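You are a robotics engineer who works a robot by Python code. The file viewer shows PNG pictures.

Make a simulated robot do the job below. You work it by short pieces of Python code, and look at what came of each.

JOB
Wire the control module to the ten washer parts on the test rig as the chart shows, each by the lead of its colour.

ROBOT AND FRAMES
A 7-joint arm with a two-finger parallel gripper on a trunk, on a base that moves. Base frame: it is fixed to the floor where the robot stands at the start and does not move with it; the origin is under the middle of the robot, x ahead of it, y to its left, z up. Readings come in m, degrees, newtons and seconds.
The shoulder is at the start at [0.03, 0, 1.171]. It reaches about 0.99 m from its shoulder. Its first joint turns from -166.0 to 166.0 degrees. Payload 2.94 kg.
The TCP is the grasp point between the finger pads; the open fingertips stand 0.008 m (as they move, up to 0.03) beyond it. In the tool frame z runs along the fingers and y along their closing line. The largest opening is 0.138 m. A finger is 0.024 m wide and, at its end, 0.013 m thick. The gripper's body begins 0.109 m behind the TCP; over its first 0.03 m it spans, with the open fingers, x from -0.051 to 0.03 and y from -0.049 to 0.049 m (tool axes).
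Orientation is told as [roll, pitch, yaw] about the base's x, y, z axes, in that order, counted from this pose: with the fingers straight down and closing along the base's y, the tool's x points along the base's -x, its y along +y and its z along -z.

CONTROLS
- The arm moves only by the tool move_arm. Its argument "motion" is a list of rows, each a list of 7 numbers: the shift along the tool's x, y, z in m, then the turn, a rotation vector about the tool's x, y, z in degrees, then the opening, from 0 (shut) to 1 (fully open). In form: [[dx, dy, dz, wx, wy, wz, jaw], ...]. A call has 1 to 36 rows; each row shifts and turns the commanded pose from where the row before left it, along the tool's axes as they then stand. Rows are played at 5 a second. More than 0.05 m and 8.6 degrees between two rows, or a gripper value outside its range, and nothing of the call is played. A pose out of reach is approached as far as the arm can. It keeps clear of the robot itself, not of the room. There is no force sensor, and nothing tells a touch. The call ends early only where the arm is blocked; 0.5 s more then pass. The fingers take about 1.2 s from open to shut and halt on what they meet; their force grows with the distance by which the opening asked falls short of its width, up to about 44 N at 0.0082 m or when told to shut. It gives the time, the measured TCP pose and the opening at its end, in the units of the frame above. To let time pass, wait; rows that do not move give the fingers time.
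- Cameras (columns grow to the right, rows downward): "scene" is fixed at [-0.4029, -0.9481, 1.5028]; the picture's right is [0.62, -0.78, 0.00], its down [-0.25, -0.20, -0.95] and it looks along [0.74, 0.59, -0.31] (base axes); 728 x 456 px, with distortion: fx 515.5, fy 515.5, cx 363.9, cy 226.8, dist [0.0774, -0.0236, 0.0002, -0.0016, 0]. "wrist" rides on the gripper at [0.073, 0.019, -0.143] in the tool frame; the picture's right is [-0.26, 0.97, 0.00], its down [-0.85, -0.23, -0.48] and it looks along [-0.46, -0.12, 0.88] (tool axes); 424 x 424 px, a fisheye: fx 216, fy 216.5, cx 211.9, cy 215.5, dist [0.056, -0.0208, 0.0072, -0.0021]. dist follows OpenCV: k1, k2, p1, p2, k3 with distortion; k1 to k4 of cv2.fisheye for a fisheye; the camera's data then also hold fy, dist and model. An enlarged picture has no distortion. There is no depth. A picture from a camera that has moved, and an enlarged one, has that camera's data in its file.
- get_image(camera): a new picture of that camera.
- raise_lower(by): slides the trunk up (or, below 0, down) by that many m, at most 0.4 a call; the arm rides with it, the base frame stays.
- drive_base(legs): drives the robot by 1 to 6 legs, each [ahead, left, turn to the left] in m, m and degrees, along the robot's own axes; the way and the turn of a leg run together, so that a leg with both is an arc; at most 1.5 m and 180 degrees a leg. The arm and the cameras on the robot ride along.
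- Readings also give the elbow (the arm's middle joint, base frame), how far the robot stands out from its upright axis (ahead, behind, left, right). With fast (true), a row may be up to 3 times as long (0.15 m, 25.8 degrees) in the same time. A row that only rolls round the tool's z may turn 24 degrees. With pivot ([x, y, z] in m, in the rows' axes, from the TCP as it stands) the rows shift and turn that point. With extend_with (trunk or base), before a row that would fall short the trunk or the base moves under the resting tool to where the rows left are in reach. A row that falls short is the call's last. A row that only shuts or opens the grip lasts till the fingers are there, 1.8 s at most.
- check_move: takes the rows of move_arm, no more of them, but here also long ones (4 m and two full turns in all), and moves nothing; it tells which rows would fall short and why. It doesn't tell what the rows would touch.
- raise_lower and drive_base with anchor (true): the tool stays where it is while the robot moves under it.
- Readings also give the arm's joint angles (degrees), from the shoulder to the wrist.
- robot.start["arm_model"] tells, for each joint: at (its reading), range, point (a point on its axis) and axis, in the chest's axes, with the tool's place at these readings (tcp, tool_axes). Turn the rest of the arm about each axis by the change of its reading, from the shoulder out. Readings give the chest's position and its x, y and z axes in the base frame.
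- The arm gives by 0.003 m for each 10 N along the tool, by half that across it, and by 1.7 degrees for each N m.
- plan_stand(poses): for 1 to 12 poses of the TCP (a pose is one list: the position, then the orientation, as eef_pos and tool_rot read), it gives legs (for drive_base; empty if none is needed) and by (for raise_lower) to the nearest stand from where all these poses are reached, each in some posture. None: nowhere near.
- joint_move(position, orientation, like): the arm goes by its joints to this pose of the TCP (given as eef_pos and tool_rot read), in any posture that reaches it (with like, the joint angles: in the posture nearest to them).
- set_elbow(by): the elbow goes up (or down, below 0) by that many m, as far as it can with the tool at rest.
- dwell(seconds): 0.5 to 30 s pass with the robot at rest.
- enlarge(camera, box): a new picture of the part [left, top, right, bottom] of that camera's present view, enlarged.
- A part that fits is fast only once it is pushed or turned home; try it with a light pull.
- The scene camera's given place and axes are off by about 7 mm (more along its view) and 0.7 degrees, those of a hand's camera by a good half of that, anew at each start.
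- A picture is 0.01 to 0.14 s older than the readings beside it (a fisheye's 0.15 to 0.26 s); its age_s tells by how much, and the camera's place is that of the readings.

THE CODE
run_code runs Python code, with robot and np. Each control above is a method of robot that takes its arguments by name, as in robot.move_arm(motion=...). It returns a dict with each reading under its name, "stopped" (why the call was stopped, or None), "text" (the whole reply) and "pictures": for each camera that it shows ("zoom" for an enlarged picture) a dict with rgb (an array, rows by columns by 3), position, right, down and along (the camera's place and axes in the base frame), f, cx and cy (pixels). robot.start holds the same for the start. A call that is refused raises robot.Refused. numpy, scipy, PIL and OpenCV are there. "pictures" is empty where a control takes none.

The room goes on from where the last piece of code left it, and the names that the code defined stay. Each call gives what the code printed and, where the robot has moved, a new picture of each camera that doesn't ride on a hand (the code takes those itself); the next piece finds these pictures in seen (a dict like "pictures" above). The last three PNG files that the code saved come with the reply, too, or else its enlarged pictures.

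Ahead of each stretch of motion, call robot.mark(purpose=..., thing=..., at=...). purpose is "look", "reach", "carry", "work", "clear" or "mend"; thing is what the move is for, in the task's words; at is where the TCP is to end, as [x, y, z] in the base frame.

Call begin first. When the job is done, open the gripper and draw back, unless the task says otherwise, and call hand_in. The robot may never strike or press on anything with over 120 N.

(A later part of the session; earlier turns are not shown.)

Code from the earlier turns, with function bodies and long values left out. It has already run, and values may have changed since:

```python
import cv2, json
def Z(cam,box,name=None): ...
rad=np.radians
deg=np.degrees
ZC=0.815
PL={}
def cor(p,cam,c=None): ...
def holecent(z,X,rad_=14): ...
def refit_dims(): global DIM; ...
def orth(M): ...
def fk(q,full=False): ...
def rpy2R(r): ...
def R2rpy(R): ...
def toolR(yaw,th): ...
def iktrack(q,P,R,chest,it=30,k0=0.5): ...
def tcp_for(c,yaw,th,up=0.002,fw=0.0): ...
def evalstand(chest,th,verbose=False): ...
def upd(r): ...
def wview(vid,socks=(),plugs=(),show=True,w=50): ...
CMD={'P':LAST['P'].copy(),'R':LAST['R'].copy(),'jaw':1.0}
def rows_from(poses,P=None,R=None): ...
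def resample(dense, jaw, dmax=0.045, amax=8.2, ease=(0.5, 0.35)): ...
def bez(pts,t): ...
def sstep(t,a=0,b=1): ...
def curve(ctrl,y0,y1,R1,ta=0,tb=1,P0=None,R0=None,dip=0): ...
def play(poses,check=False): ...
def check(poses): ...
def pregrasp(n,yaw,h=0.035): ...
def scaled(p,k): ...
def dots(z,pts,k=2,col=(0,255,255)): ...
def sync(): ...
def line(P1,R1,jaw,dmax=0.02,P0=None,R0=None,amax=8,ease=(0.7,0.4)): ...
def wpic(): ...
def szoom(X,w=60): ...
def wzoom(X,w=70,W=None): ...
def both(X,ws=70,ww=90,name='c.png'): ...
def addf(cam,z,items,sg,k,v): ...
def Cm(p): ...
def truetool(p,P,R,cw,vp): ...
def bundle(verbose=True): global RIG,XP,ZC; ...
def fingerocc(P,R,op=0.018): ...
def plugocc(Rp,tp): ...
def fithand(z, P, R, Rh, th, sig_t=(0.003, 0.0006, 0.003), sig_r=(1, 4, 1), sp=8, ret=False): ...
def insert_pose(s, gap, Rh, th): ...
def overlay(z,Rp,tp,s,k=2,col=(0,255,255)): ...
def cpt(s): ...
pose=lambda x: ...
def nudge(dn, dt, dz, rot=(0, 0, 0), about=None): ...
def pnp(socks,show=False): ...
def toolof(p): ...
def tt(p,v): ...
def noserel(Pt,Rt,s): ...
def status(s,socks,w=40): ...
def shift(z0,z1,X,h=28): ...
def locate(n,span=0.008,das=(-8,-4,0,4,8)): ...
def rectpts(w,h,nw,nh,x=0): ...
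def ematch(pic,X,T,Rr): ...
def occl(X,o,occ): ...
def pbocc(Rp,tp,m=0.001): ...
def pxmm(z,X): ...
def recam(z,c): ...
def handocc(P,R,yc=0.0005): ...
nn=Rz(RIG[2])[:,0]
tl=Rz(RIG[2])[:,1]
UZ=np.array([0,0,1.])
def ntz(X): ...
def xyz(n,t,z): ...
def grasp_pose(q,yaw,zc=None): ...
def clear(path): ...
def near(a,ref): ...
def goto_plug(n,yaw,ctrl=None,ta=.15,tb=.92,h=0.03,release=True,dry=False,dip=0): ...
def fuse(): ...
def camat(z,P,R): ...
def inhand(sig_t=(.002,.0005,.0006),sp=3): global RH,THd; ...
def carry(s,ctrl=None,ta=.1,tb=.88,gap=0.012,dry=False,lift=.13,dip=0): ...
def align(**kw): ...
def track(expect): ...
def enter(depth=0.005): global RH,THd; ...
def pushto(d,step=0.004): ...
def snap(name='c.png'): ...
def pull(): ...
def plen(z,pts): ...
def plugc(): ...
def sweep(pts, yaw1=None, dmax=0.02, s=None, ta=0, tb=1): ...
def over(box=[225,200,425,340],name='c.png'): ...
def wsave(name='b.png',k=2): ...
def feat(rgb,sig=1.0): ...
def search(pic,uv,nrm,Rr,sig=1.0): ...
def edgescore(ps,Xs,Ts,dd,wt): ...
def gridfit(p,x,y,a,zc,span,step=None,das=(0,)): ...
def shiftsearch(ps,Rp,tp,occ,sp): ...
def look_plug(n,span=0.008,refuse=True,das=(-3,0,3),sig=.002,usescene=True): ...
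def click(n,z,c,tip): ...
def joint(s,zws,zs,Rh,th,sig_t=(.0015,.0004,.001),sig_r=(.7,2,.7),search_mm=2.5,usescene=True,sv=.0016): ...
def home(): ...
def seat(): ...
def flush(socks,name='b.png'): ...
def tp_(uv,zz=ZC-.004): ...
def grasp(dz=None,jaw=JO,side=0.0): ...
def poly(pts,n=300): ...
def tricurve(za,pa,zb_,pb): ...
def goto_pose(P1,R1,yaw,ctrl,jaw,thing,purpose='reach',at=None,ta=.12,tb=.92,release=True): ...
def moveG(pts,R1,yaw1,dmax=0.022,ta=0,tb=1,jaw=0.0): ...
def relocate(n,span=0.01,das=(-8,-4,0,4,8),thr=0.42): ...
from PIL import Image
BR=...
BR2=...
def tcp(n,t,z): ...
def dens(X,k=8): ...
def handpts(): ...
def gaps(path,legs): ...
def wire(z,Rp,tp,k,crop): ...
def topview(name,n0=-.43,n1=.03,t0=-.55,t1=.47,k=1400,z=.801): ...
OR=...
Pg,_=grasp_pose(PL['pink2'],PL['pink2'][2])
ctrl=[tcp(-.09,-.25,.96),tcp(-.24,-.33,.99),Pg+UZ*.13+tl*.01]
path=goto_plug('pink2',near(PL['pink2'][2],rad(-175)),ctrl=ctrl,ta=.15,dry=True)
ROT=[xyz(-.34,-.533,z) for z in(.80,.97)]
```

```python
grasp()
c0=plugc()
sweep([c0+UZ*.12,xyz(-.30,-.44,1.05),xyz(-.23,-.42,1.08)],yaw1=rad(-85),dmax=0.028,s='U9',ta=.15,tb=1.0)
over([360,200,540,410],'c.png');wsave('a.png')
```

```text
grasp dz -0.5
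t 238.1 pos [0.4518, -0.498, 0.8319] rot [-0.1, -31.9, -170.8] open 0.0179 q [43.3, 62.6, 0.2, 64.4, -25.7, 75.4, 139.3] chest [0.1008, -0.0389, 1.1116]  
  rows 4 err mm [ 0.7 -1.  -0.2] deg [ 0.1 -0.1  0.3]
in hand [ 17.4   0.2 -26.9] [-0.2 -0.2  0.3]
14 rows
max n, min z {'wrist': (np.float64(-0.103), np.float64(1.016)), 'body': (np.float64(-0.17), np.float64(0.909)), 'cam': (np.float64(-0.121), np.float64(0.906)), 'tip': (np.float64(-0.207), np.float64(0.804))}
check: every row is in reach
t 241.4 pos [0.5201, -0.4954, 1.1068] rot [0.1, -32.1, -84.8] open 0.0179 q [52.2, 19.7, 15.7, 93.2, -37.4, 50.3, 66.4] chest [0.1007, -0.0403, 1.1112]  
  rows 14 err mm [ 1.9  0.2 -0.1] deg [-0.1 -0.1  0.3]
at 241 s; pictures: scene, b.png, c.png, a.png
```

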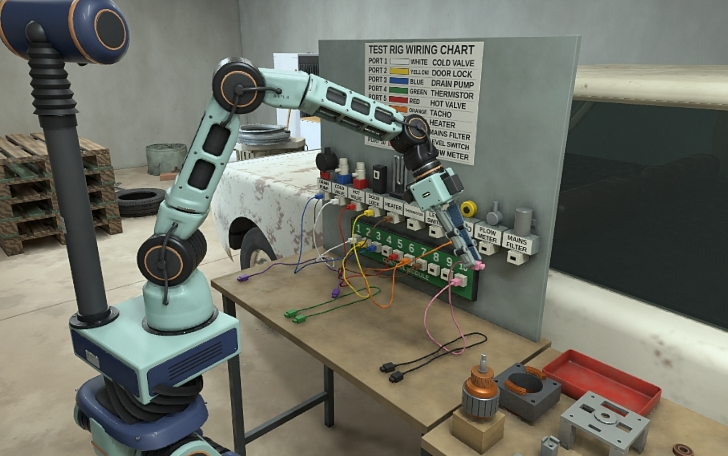

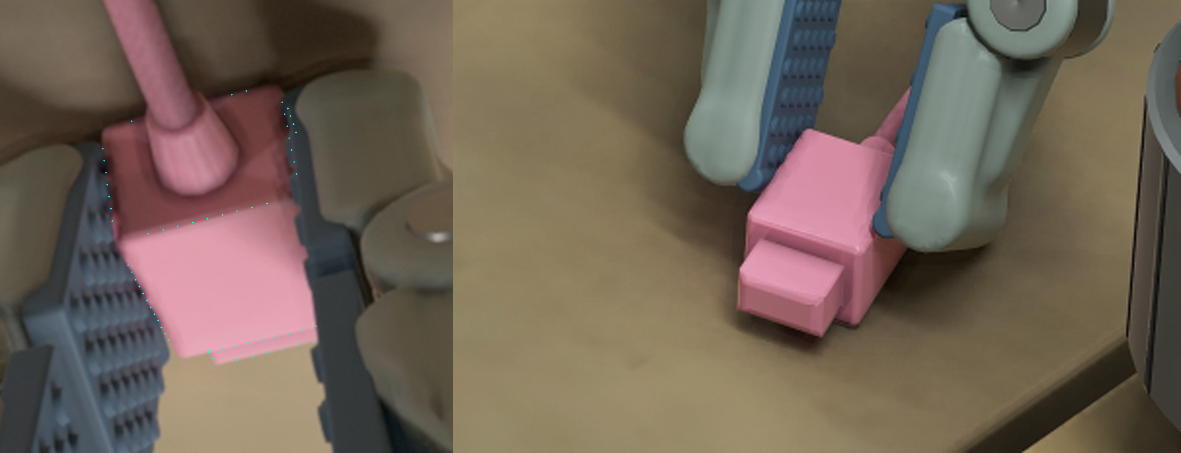

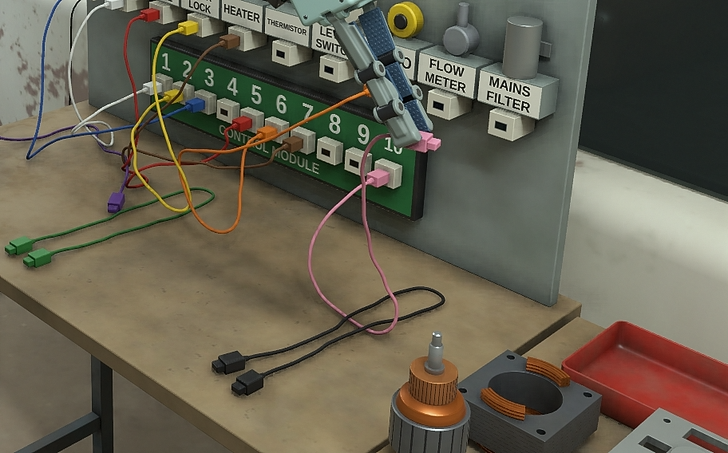

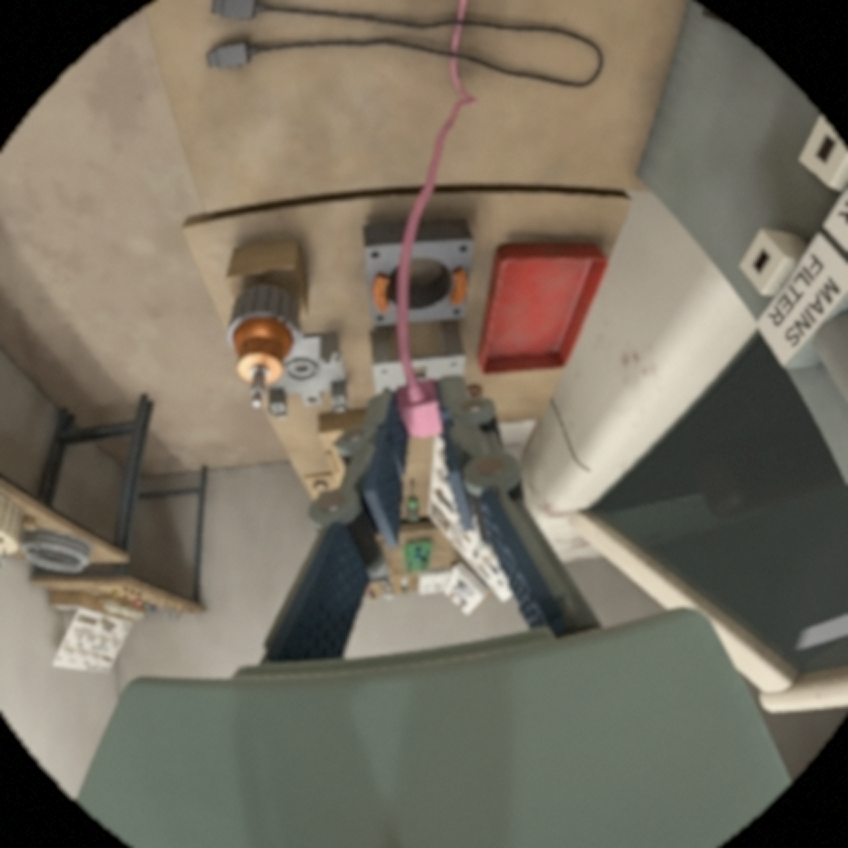

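```python
ctrl=[tcp(-.16,-.40,1.10),tcp(-.12,-.32,1.06),tcp(-.085,-.294,1.028)]
J=carry('U9',ctrl=ctrl,ta=0,tb=.75);over([360,200,540,410],'a.png')
```

```text
13 rows -85 -> -9
max n, min z {'wrist': (np.float64(-0.143), np.float64(1.222)), 'body': (np.float64(-0.063), np.float64(1.115)), 'cam': (np.float64(-0.183), np.float64(1.112)), 'tip': (np.float64(-0.025), np.float64(1.009))}
check: every row is in reach
t 244.5 pos [0.7079, -0.416, 1.0517] rot [0.2, -32.0, -9.6] open 0.0179 q [68.3, 41.0, 46.9, 80.6, -22.5, 40.0, -13.9] chest [0.1007, -0.0402, 1.1111]  
  rows 13 err mm [-0.1 -0.1  0.6] deg [-0.1 -0.2  0.1]
  scene shift mm [0.   0.25]
U9 nose mm [-12.75   0.99   0.85] ang [ 0.6 -0.8  0.1] | v [ 0.3 -0.5 -1.5] [-0.03  0.15  0.14] | hand [ 0.2  0.1 -0.4] [ 0.4 -0.6 -0.1] n [('s', 19), ('s', 34), ('s', 17), ('p', 36), ('q', 17)]
  true-cmd [-1.1  0.7  0.9] in hand [ 17.6   0.3 -27.3]
at 244 s; pictures: scene, c.png, a.png
```

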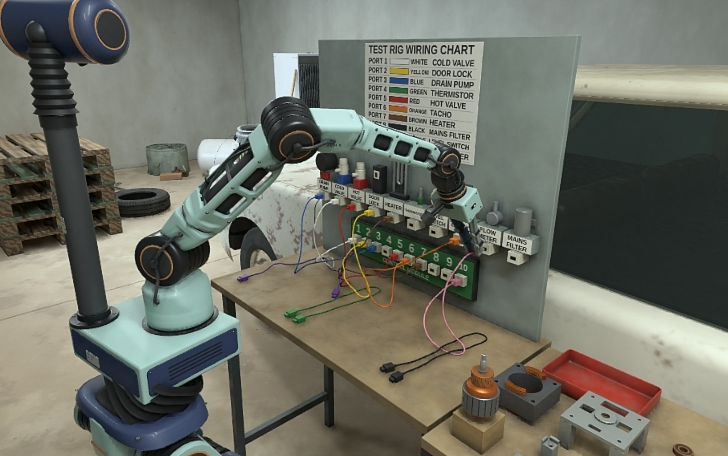

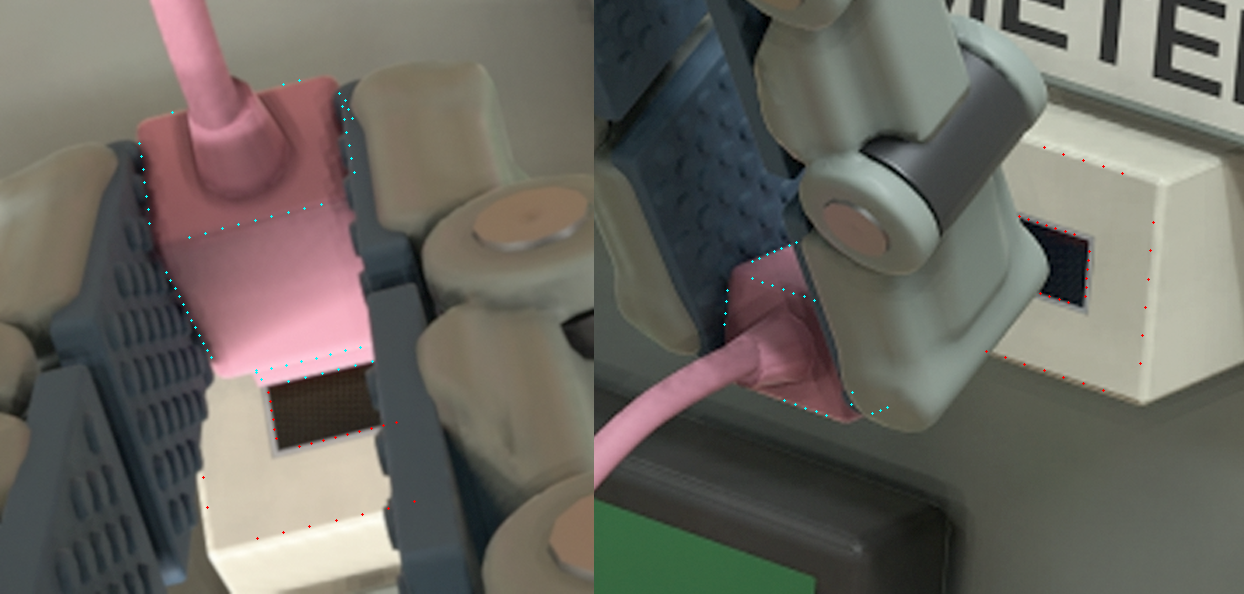

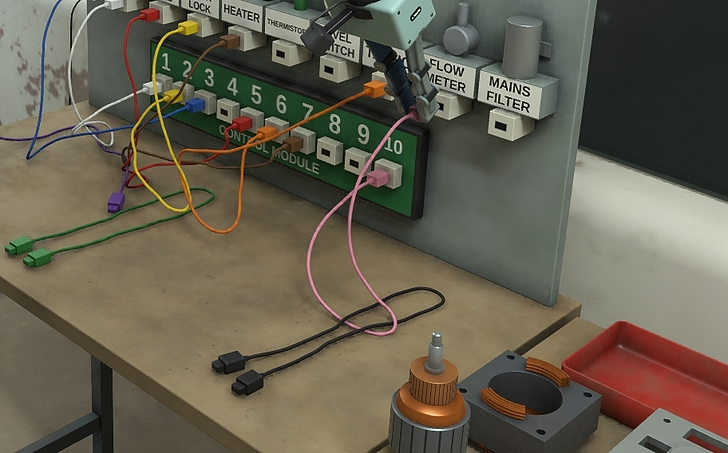

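```python
print(seat())
for n in('black1','black2'): relocate(n,0.012,(-12,-8,-4,0,4,8,12));print(np.round(ntz(np.r_[PL[n][:2],ZC]),3),deg(PL[n][2]))
topview('c.png');wsave('a.png');W=wpic();zS=Z('scene',[370,230,510,390]);Image.fromarray(cv2.resize(zS['rgb'],None,fx=2,fy=2,interpolation=cv2.INTER_CUBIC)).save('b.png')
```

```text
t 245.6 pos [0.7237, -0.4187, 1.0512] rot [0.0, -31.3, -9.4] open 0.0179 q [65.0, 43.1, 45.3, 76.1, -23.5, 42.4, -13.3] chest [0.1003, -0.0394, 1.1103]  
  rows 5 err mm [-1.9  0.8  0.7] deg [0.2 0.  0.3]
  depth 1.8 mm, height 0.6 mm (match 0.99), commanded 5.0
t 246.4 pos [0.7307, -0.42, 1.0513] rot [0.0, -30.7, -9.3] open 0.0179 q [63.3, 44.4, 44.7, 73.3, -23.8, 44.2, -13.2] chest [0.1001, -0.0393, 1.1103]  
  rows 3 err mm [-4.7  1.2  0.8] deg [0.3 0.6 0.4]
  depth 7.9 mm, height 1.4 mm (match 0.99), commanded 15.0
t 247.1 pos [0.7296, -0.4207, 1.0495] rot [-0.2, -31.8, -9.3] open 0.0179 q [64.4, 43.4, 45.0, 75.5, -23.5, 41.9, -13.3] chest [0.1031, -0.0406, 1.1101]  
  rows 2 err mm [ 3. -1. -1.] deg [-0.1 -0.4  0.3]
  depth 9.1 mm, height 0.8 mm (match 0.99), commanded 6.0
  holds
True
black1 moved mm [-0.1  0. ] deg 0.0 score 0.68
[-0.328 -0.276  0.806] 153.5094025311721
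black2 moved mm [2.3 1.9] deg 13.6 score 0.62
[-0.339 -0.314  0.806] 168.25165518273755
at 247 s; pictures: scene, c.png, a.png, b.png
```

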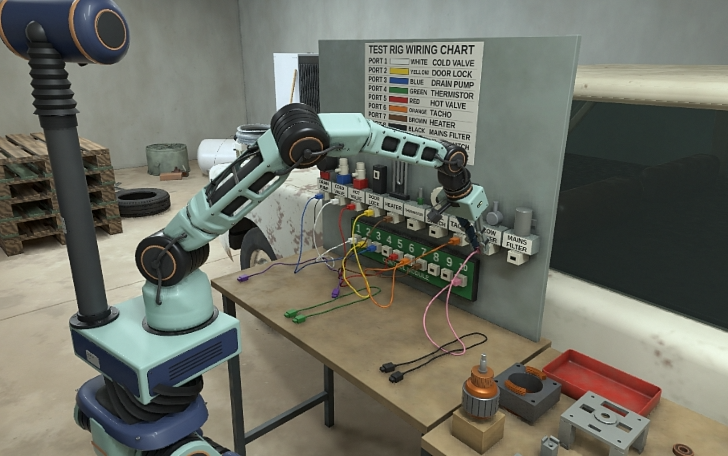

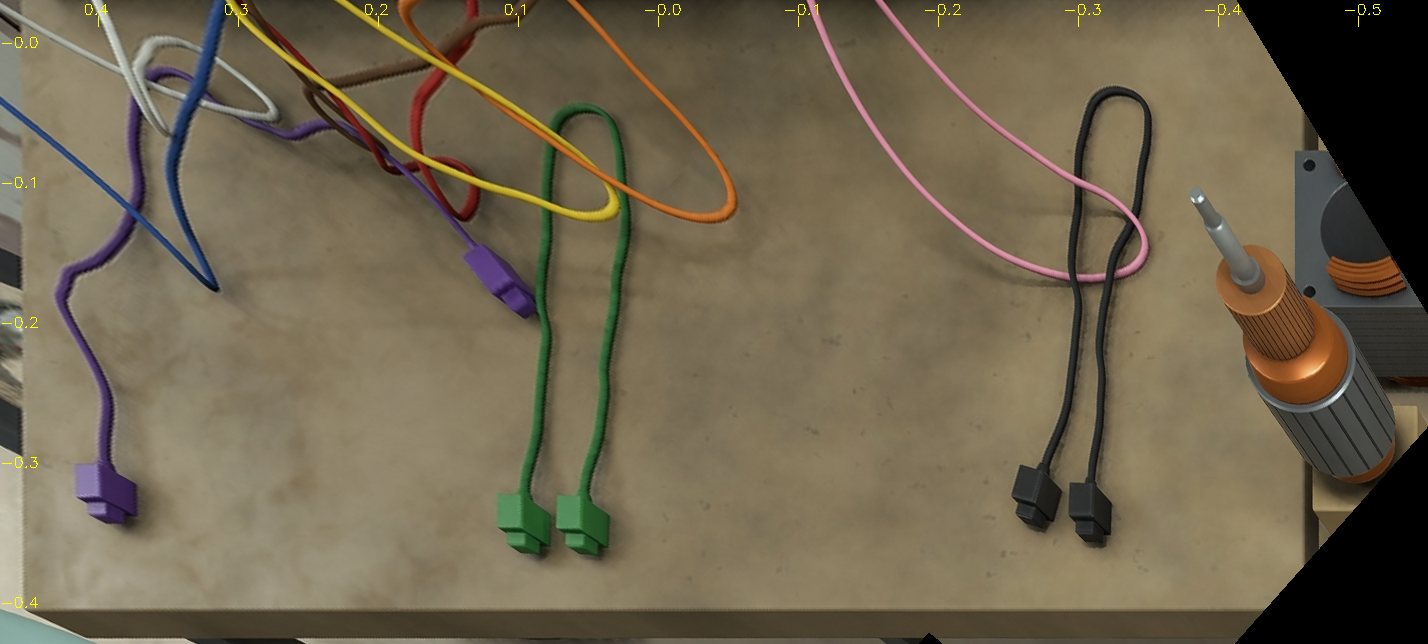

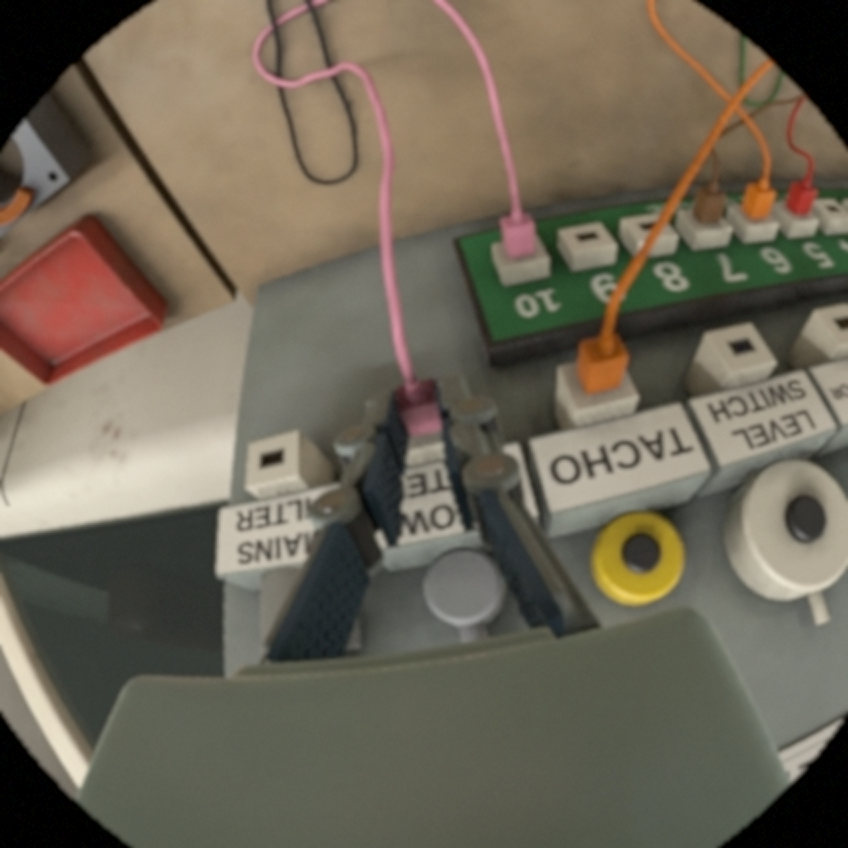

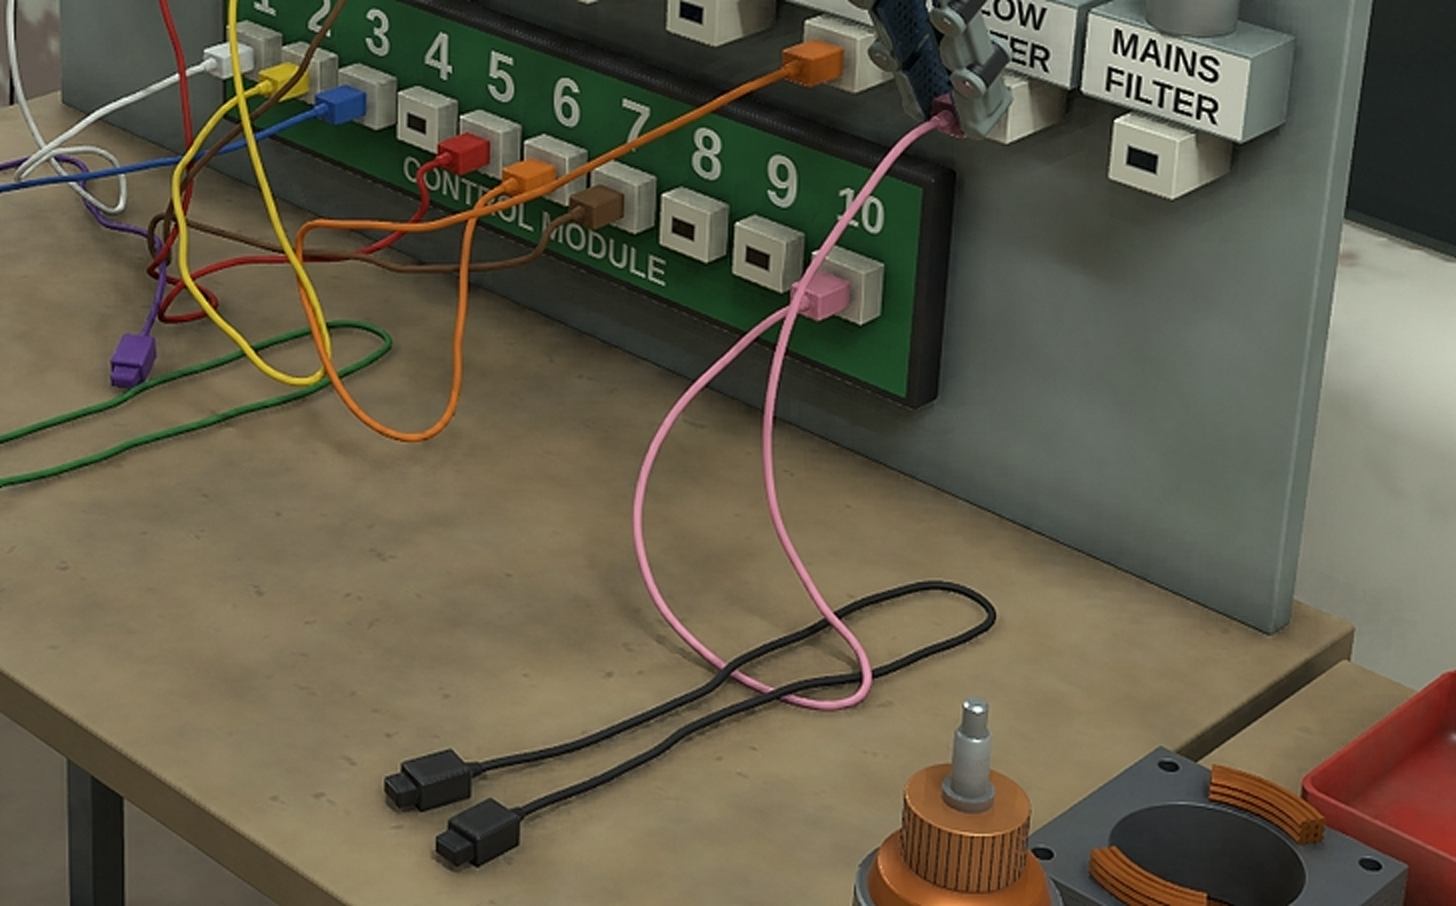

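```python
zSc=cor(zS,'scene')
PK=tricurve(zSc,np.array([(930,123),(890,160),(850,215),(810,275),(780,350),(768,430),(778,520),(815,595)])/2,W,np.array([(411,378),(396,320),(386,250),(386,190),(385,130),(372,90),(350,66),(320,75),(285,82)])/2)
for n in('black1','black2'):
    Pg,_=grasp_pose(PL[n],PL[n][2])
    ctrl=[tcp(-.12,-.29,1.10),tcp(-.34,-.28,1.08),Pg+UZ*.11-nn*.03]
    for ref in(-200,160):
        print(n,ref);path=goto_plug(n,near(PL[n][2],rad(ref)),ctrl=ctrl,ta=.12,dry=True)
```

```text
[465.  62.] [ 0.7224 -0.4172  1.0244] [-0.046 -0.293  1.024] 0.7
[445.  80.] [ 0.6985 -0.4115  1.0134] [-0.07  -0.291  1.013] 0.0
[425. 108.] [ 0.6789 -0.4042  0.9919] [-0.091 -0.287  0.992] 0.0
[405. 138.] [ 0.6637 -0.395   0.966 ] [-0.107 -0.28   0.966] 0.1
[390. 175.] [ 0.6501 -0.39    0.9335] [-0.121 -0.278  0.933] 0.0
[384. 215.] [ 0.6357 -0.3944  0.9017] [-0.135 -0.284  0.902] 0.0
[389. 260.] [ 0.6422 -0.399   0.8563] [-0.128 -0.288  0.856] 0.2
[408. 298.] [ 0.6808 -0.3998  0.8012] [-0.089 -0.282  0.801] 0.1
black1 -200
31 rows
max n, min z {'wrist': (np.float64(-0.107), np.float64(1.033)), 'body': (np.float64(-0.043), np.float64(0.926)), 'cam': (np.float64(-0.138), np.float64(0.923)), 'tip': (np.float64(-0.006), np.float64(0.821))}
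check: every row is in reach
black1 160
27 rows
max n, min z {'wrist': (np.float64(-0.107), np.float64(1.033)), 'body': (np.float64(-0.043), np.float64(0.926)), 'cam': (np.float64(-0.138), np.float64(0.923)), 'tip': (np.float64(-0.006), np.float64(0.821))}
check: every row is in reach
black2 -200
29 rows
max n, min z {'wrist': (np.float64(-0.111), np.float64(1.033)), 'body': (np.float64(-0.043), np.float64(0.926)), 'cam': (np.float64(-0.136), np.float64(0.923)), 'tip': (np.float64(-0.006), np.float64(0.821))}
check: every row is in reach
black2 160
29 rows
max n, min z {'wrist': (np.float64(-0.111), np.float64(1.033)), 'body': (np.float64(-0.043), np.float64(0.926)), 'cam': (np.float64(-0.136), np.float64(0.923)), 'tip': (np.float64(-0.006), np.float64(0.821))}
check: every row is in reach
at 247 s; pictures: scene
```

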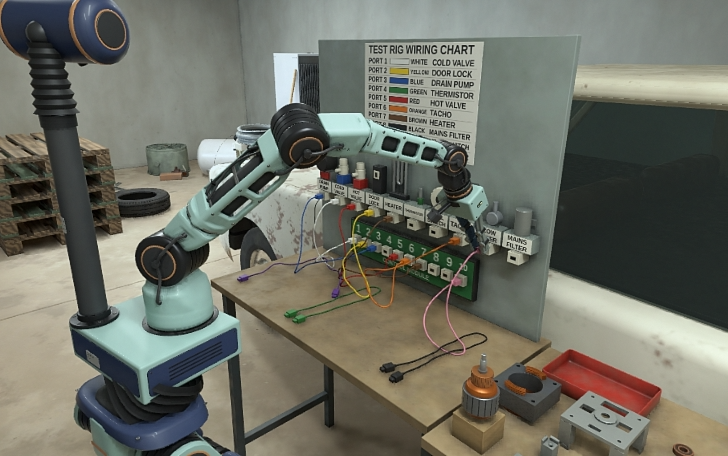

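```python
Pg,_=grasp_pose(PL['black1'],PL['black1'][2])
ctrl=[tcp(-.12,-.29,1.10),tcp(-.34,-.28,1.08),Pg+UZ*.11-nn*.03]
path=goto_plug('black1',near(PL['black1'][2],rad(-200)),ctrl=ctrl,ta=.12,dry=True);gaps(path[3::2],{'pink':PK[:7],'orange':OR})
goto_plug('black1',near(PL['black1'][2],rad(-200)),ctrl=ctrl,ta=.12)
look_plug('black1')
```

```text
31 rows
max n, min z {'wrist': (np.float64(-0.107), np.float64(1.033)), 'body': (np.float64(-0.043), np.float64(0.926)), 'cam': (np.float64(-0.138), np.float64(0.923)), 'tip': (np.float64(-0.006), np.float64(0.821))}
check: every row is in reach
[-0.056 -0.293  1.053] {'pink': 30, 'orange': 70}
[-0.103 -0.294  1.066] {'pink': 52, 'orange': 91}
[-0.138 -0.297  1.068] {'pink': 73, 'orange': 110}
[-0.173 -0.299  1.065] {'pink': 100, 'orange': 130}
[-0.208 -0.301  1.058] {'pink': 120, 'orange': 152}
[-0.242 -0.302  1.046] {'pink': 139, 'orange': 174}
[-0.271 -0.301  1.03 ] {'pink': 154, 'orange': 183}
[-0.297 -0.3    1.01 ] {'pink': 167, 'orange': 161}
[-0.317 -0.297  0.986] {'pink': 170, 'orange': 131}
[-0.331 -0.294  0.961] {'pink': 130, 'orange': 110}
[-0.338 -0.289  0.934] {'pink': 90, 'orange': 102}
[-0.34  -0.285  0.906] {'pink': 70, 'orange': 102}
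[-0.337 -0.28   0.879] {'pink': 61, 'orange': 131}
[-0.326 -0.278  0.846] {'pink': 63, 'orange': 134}
31 rows
max n, min z {'wrist': (np.float64(-0.107), np.float64(1.033)), 'body': (np.float64(-0.043), np.float64(0.926)), 'cam': (np.float64(-0.138), np.float64(0.923)), 'tip': (np.float64(-0.006), np.float64(0.821))}
check: every row is in reach
t 248.4 pos [0.7168, -0.4167, 1.0695] rot [-0.2, -31.5, -9.3] open 0.0307 q [66.2, 41.0, 46.1, 76.6, -22.0, 43.7, -14.0] chest [0.1004, -0.0399, 1.111]  
  rows 3 err mm [1.5 1.  0.2] deg [-0.  -0.1  0.3]
t 254.4 pos [0.4708, -0.3644, 0.8628] rot [0.0, -32.2, 153.7] open 0.0307 q [36.5, 55.6, -5.5, 73.6, -3.3, 82.2, 166.8] chest [0.1012, -0.0401, 1.1098]  
  rows 28 err mm [2.4 1.1 0.2] deg [0.1 0.2 0.2]
fuse: cmd [-1.5 -0.1 -0.3] read [ 0.9  1.  -0.1] pic [ 0.7 -0.8  0.3]
black1 wrist - scene mm [-3.4 -0.6] deg -0.2 score 0.52
  free-height fit: offset mm [ 0.3 -1.  -3. ] yaw 153.8
at 254 s; pictures: scene, c.png
```

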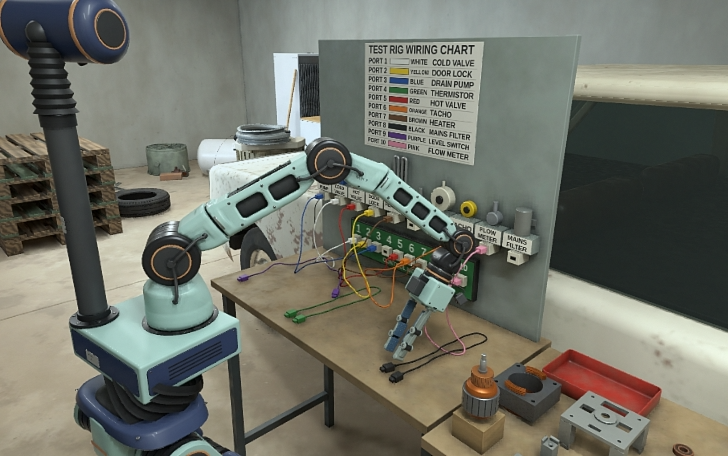

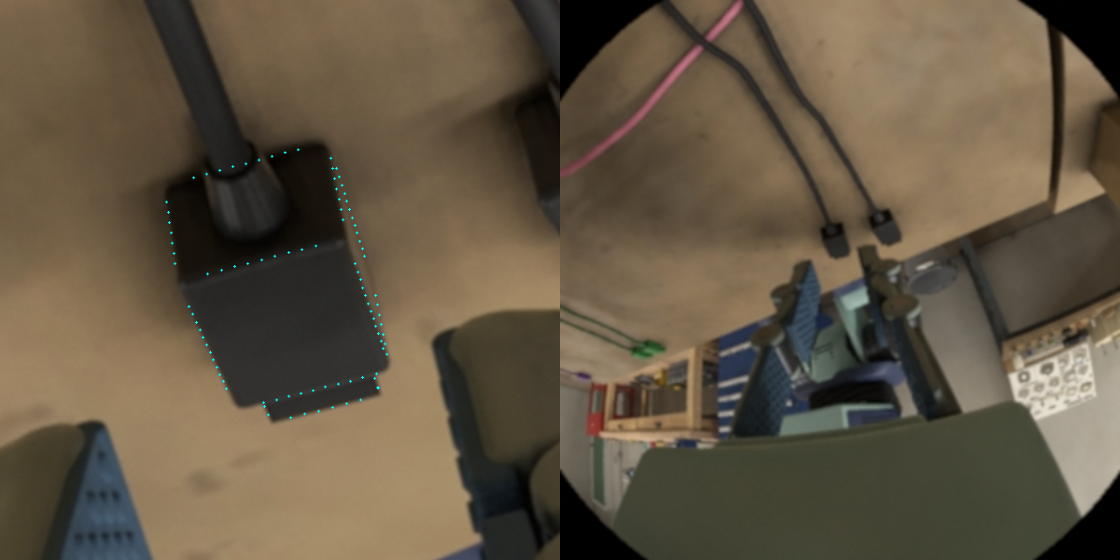

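```python
grasp(dz=-0.0012)
ctrl=[CMD['P']+UZ*.17-nn*.02,tcp(-.36,-.18,1.0),tcp(-.22,-.05,1.02),tcp(-.08,-.07,1.0),tcp(-.05,-.09,.955),tcp(-.056,-.12,.91)]
path=carry('P8',ctrl=ctrl,ta=.04,tb=.55,dry=True);gaps(path,{'orange':OR,'pink':PK[:7],'brown':BR})
```

```text
grasp dz -1.2
t 255.9 pos [0.4623, -0.3631, 0.8323] rot [0.4, -31.7, 153.5] open 0.0181 q [34.3, 57.5, -9.3, 75.9, -0.4, 77.6, 165.1] chest [0.1012, -0.0399, 1.1094]  
  rows 4 err mm [-0.9 -1.   0.9] deg [-0.4 -0.1 -0. ]
in hand [ 18.7   0.1 -26.6] [-0.1 -0.2  0.3]
32 rows -206 -> -9
max n, min z {'wrist': (np.float64(-0.114), np.float64(1.015)), 'body': (np.float64(-0.054), np.float64(0.908)), 'cam': (np.float64(-0.143), np.float64(0.905)), 'tip': (np.float64(-0.016), np.float64(0.803))}
check: every row is in reach
[-0.33  -0.275  0.818] {'orange': 138, 'pink': 53, 'brown': 339}
[-0.334 -0.272  0.848] {'orange': 135, 'pink': 63, 'brown': 335}
[-0.338 -0.27   0.867] {'orange': 125, 'pink': 54, 'brown': 319}
[-0.341 -0.267  0.885] {'orange': 106, 'pink': 61, 'brown': 301}
[-0.343 -0.263  0.9  ] {'orange': 90, 'pink': 68, 'brown': 285}
[-0.343 -0.258  0.914] {'orange': 85, 'pink': 81, 'brown': 267}
[-0.342 -0.252  0.926] {'orange': 86, 'pink': 104, 'brown': 243}
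[-0.34  -0.245  0.937] {'orange': 91, 'pink': 132, 'brown': 222}
[-0.336 -0.237  0.947] {'orange': 98, 'pink': 161, 'brown': 207}
[-0.331 -0.229  0.956] {'orange': 112, 'pink': 179, 'brown': 198}
[-0.325 -0.22   0.963] {'orange': 127, 'pink': 184, 'brown': 187}
[-0.317 -0.211  0.97 ] {'orange': 143, 'pink': 184, 'brown': 182}
[-0.308 -0.201  0.975] {'orange': 158, 'pink': 184, 'brown': 184}
[-0.297 -0.192  0.98 ] {'orange': 157, 'pink': 180, 'brown': 184}
[-0.286 -0.182  0.984] {'orange': 153, 'pink': 177, 'brown': 189}
[-0.274 -0.172  0.987] {'orange': 143, 'pink': 175, 'brown': 196}
[-0.261 -0.163  0.989] {'orange': 131, 'pink': 172, 'brown': 205}
[-0.248 -0.154  0.991] {'orange': 119, 'pink': 166, 'brown': 211}
[-0.235 -0.145  0.992] {'orange': 105, 'pink': 162, 'brown': 203}
[-0.221 -0.136  0.993] {'orange': 92, 'pink': 160, 'brown': 194}
[-0.207 -0.128  0.993] {'orange': 81, 'pink': 161, 'brown': 185}
[-0.194 -0.12   0.992] {'orange': 67, 'pink': 163, 'brown': 176}
[-0.181 -0.113  0.991] {'orange': 53, 'pink': 165, 'brown': 165}
[-0.168 -0.107  0.989] {'orange': 42, 'pink': 164, 'brown': 153}
[-0.156 -0.101  0.987] {'orange': 35, 'pink': 165, 'brown': 142}
[-0.145 -0.096  0.985] {'orange': 34, 'pink': 167, 'brown': 133}
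[-0.118 -0.092  0.977] {'orange': 19, 'pink': 167, 'brown': 122}
[-0.091 -0.092  0.964] {'orange': 13, 'pink': 163, 'brown': 111}
[-0.068 -0.099  0.947] {'orange': 14, 'pink': 151, 'brown': 110}
[-0.05  -0.109  0.926] {'orange': 10, 'pink': 137, 'brown': 117}
[-0.041 -0.118  0.91 ] {'orange': 1, 'pink': 126, 'brown': 121}
[-0.032 -0.12   0.904] {'orange': 10, 'pink': 124, 'brown': 121}
at 256 s; pictures: scene, b.png
```

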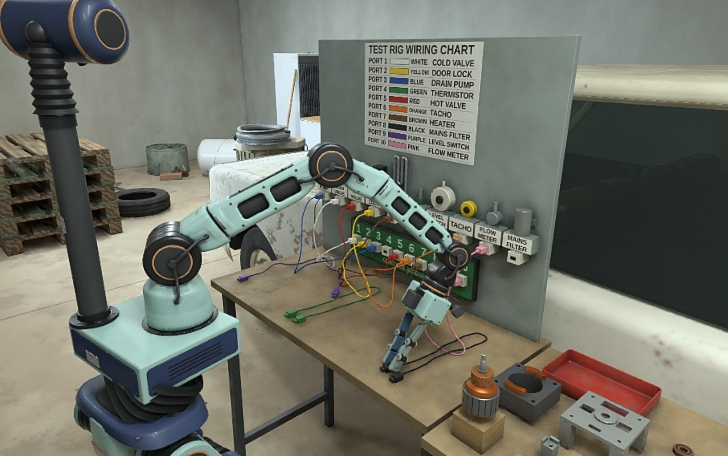

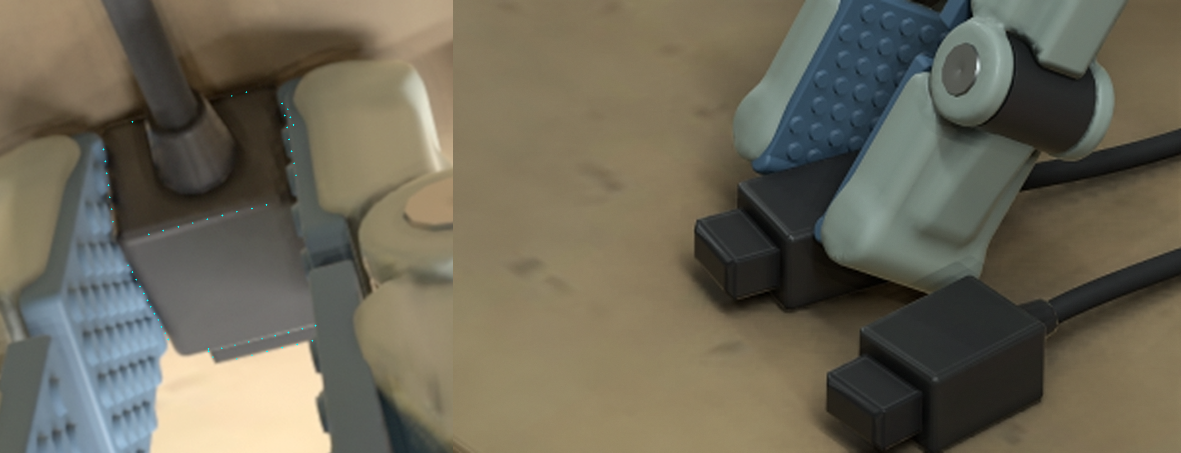

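```python
ctrl=[CMD['P']+UZ*.16-nn*.02,tcp(-.37,-.20,.98),tcp(-.28,-.12,.94),tcp(-.17,-.12,.905),tcp(-.08,-.12,.904)]
path=carry('P8',ctrl=ctrl,ta=.04,tb=.62,dry=True);gaps(path[::2],{'orange':OR,'pink':PK[:7],'brown':BR2})
J=carry('P8',ctrl=ctrl,ta=.04,tb=.62);over([330,200,520,400],'a.png');wsave('b.png')
```

```text
33 rows -206 -> -9
max n, min z {'wrist': (np.float64(-0.114), np.float64(1.015)), 'body': (np.float64(-0.054), np.float64(0.908)), 'cam': (np.float64(-0.144), np.float64(0.904)), 'tip': (np.float64(-0.016), np.float64(0.803))}
check: every row is in reach
[-0.33  -0.275  0.818] {'orange': 138, 'pink': 53, 'brown': 255}
[-0.339 -0.273  0.862] {'orange': 125, 'pink': 50, 'brown': 259}
[-0.345 -0.269  0.89 ] {'orange': 92, 'pink': 64, 'brown': 234}
[-0.349 -0.263  0.912] {'orange': 88, 'pink': 98, 'brown': 221}
[-0.348 -0.254  0.927] {'orange': 102, 'pink': 150, 'brown': 219}
[-0.343 -0.242  0.937] {'orange': 124, 'pink': 184, 'brown': 225}
[-0.333 -0.229  0.943] {'orange': 151, 'pink': 187, 'brown': 246}
[-0.32  -0.215  0.945] {'orange': 177, 'pink': 181, 'brown': 274}
[-0.303 -0.2    0.945] {'orange': 170, 'pink': 174, 'brown': 265}
[-0.283 -0.185  0.942] {'orange': 155, 'pink': 162, 'brown': 244}
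[-0.261 -0.17   0.938] {'orange': 129, 'pink': 151, 'brown': 218}
[-0.238 -0.155  0.933] {'orange': 104, 'pink': 146, 'brown': 192}
[-0.214 -0.142  0.928] {'orange': 81, 'pink': 143, 'brown': 165}
[-0.178 -0.13   0.92 ] {'orange': 49, 'pink': 135, 'brown': 125}
[-0.121 -0.122  0.91 ] {'orange': 9, 'pink': 128, 'brown': 74}
[-0.063 -0.12   0.905] {'orange': 5, 'pink': 124, 'brown': 33}
[-0.032 -0.12   0.904] {'orange': 10, 'pink': 124, 'brown': 25}
33 rows -206 -> -9
max n, min z {'wrist': (np.float64(-0.114), np.float64(1.015)), 'body': (np.float64(-0.054), np.float64(0.908)), 'cam': (np.float64(-0.144), np.float64(0.904)), 'tip': (np.float64(-0.016), np.float64(0.803))}
check: every row is in reach
t 263.0 pos [0.7433, -0.2465, 0.9317] rot [0.0, -31.9, -9.9] open 0.0181 q [47.4, 40.0, 35.4, 100.3, -48.3, 18.8, 27.5] chest [0.1012, -0.0399, 1.1103]  
  rows 33 err mm [-1.6 -0.9  0.8] deg [-0.1 -0.1 -0.3]
  scene shift mm [-0.75  0.  ]
P8 nose mm [-15.76  -1.82   2.05] ang [-0.1 -0.8 -0.2] | v [-0.8 -0.  -2.8] [-0.12 -0.    0.09] | hand [-0.6 -0.4  0.2] [-0.  -0.6  0.1] n [('s', 20), ('s', 13), ('s', 32), ('p', 28), ('q', 9)]
  true-cmd [-3.3 -1.2  1.5] in hand [ 18.1  -0.3 -26.4]
at 263 s; pictures: scene, c.png, a.png, b.png
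```

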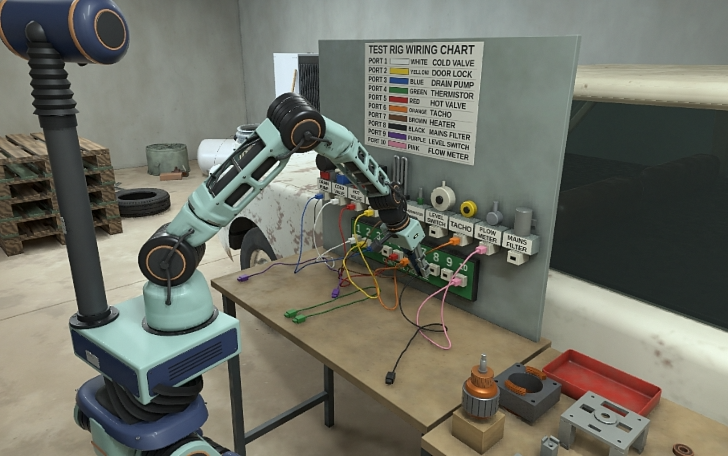

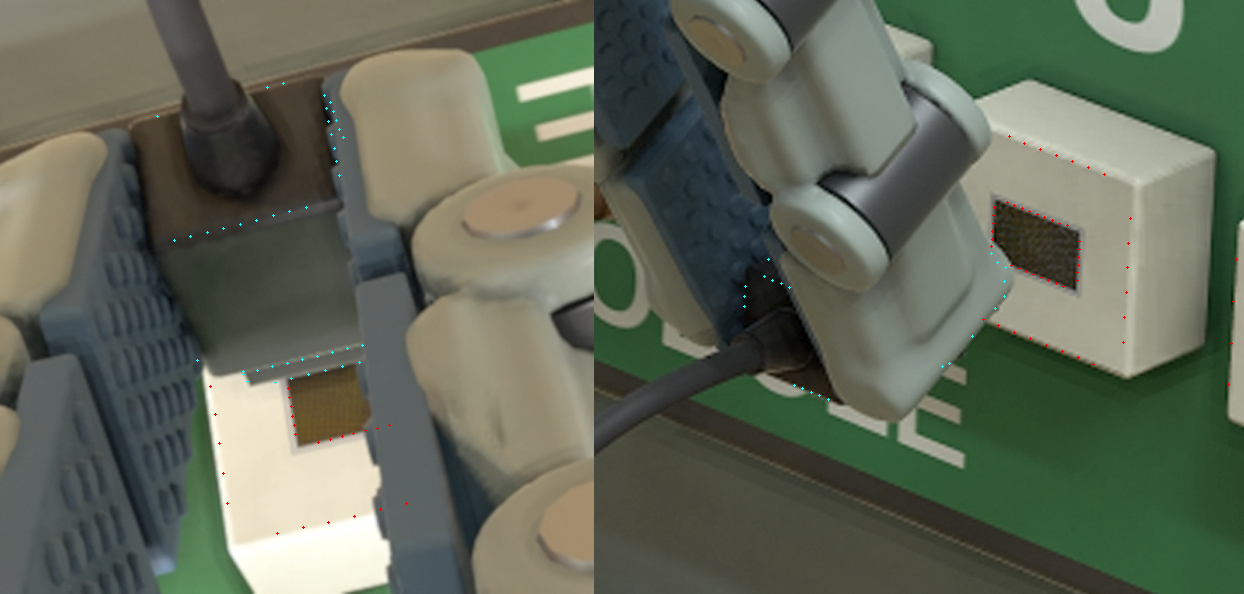

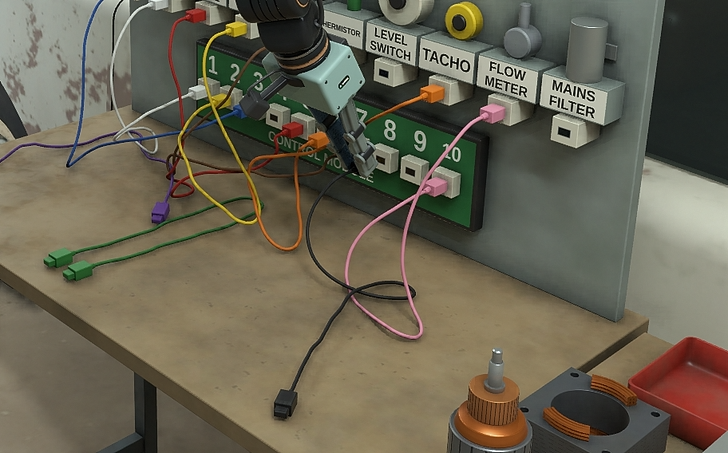

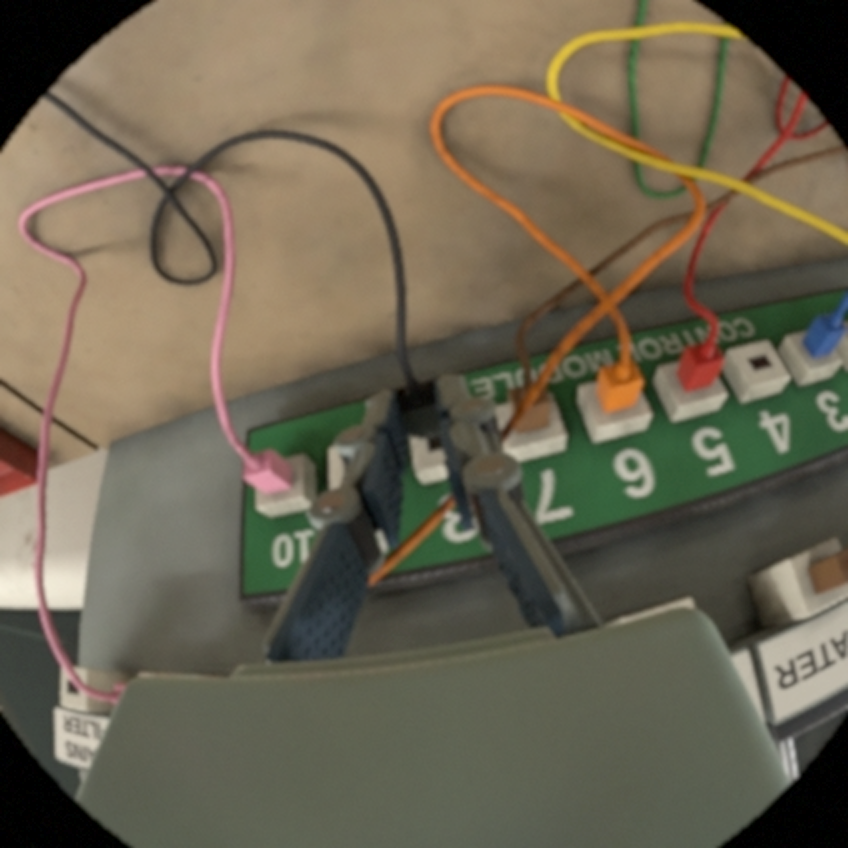

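```python
J=align(sig_t=(.0008,.00008,.0005),sig_r=(.4,1.2,.3),search_mm=0.3)
```

```text
scene shift mm [-0.5  0. ]
P8 nose mm [-15.3   -1.55   1.85] ang [-0.1 -0.9 -0.5] | v [-0.8  0.1 -2.8] [-0.1 -0.   0.1] | hand [-0.1  0.  -0.1] [ 0.  -0.7 -0.2] n [('s', 20), ('s', 13), ('s', 32), ('p', 37), ('q', 9)]
  true-cmd [-3.3 -1.2  1.5] in hand [ 18.6   0.1 -26.6]
at 263 s; pictures: c.png
```

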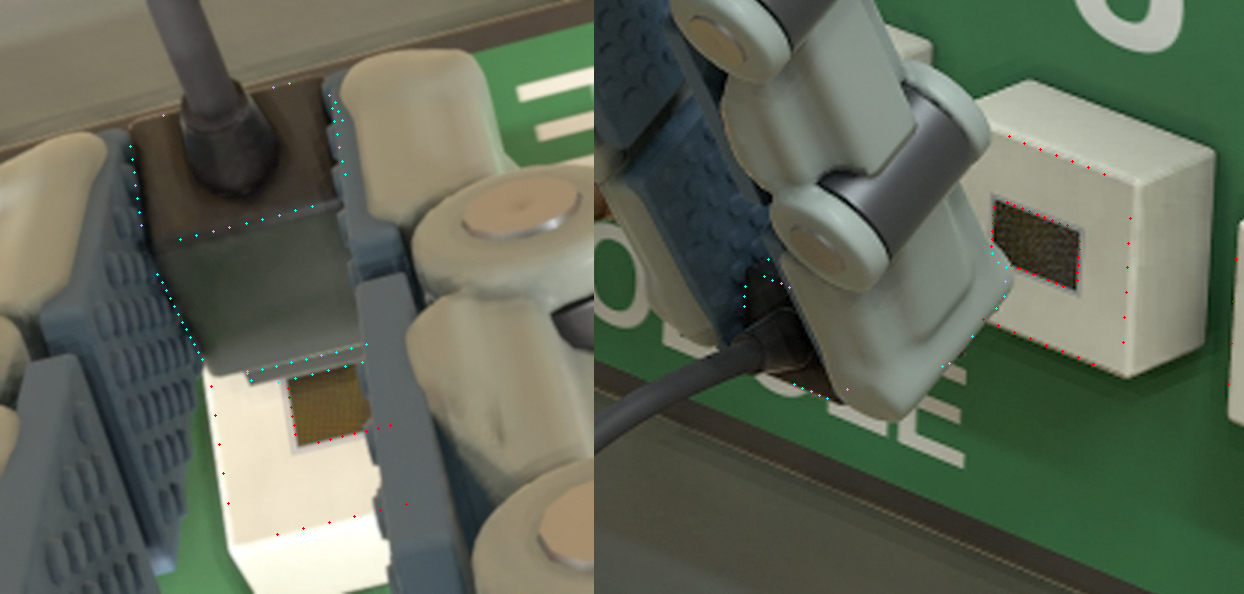

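```python
print(seat());topview('c.png');zS=Z('scene',[340,250,480,400]);Image.fromarray(cv2.resize(zS['rgb'],None,fx=2,fy=2,interpolation=cv2.INTER_CUBIC)).save('a.png')
```

```text
t 264.5 pos [0.7606, -0.248, 0.93] rot [-0.1, -31.4, -9.4] open 0.0181 q [46.5, 43.1, 36.5, 95.4, -47.4, 22.1, 25.1] chest [0.1003, -0.0394, 1.1099]  
  rows 5 err mm [-4.7 -0.3  0.6] deg [-0.2 -0.  -0.2]
  depth 4.3 mm, height 0.0 mm (match 0.99), commanded 5.0
t 265.3 pos [0.7692, -0.2497, 0.9293] rot [-0.1, -30.8, -9.2] open 0.0181 q [46.2, 44.3, 37.1, 93.3, -46.9, 23.8, 24.0] chest [0.0998, -0.0394, 1.1098]  
  rows 3 err mm [-6.  -0.4 -0.1] deg [-0.1  0.6 -0. ]
  depth 10.8 mm, height 0.6 mm (match 0.98), commanded 15.0
t 266.0 pos [0.7687, -0.2496, 0.9288] rot [-0.1, -31.8, -9.2] open 0.0181 q [46.0, 43.3, 36.0, 94.9, -47.4, 21.5, 25.2] chest [0.1022, -0.0407, 1.1099]  
  rows 2 err mm [ 2.4 -1.7 -0.6] deg [-0.3 -0.4 -0. ]
  depth 10.3 mm, height -0.2 mm (match 0.99), commanded 6.0
  holds
True
at 266 s; pictures: scene, b.png, c.png, a.png
```

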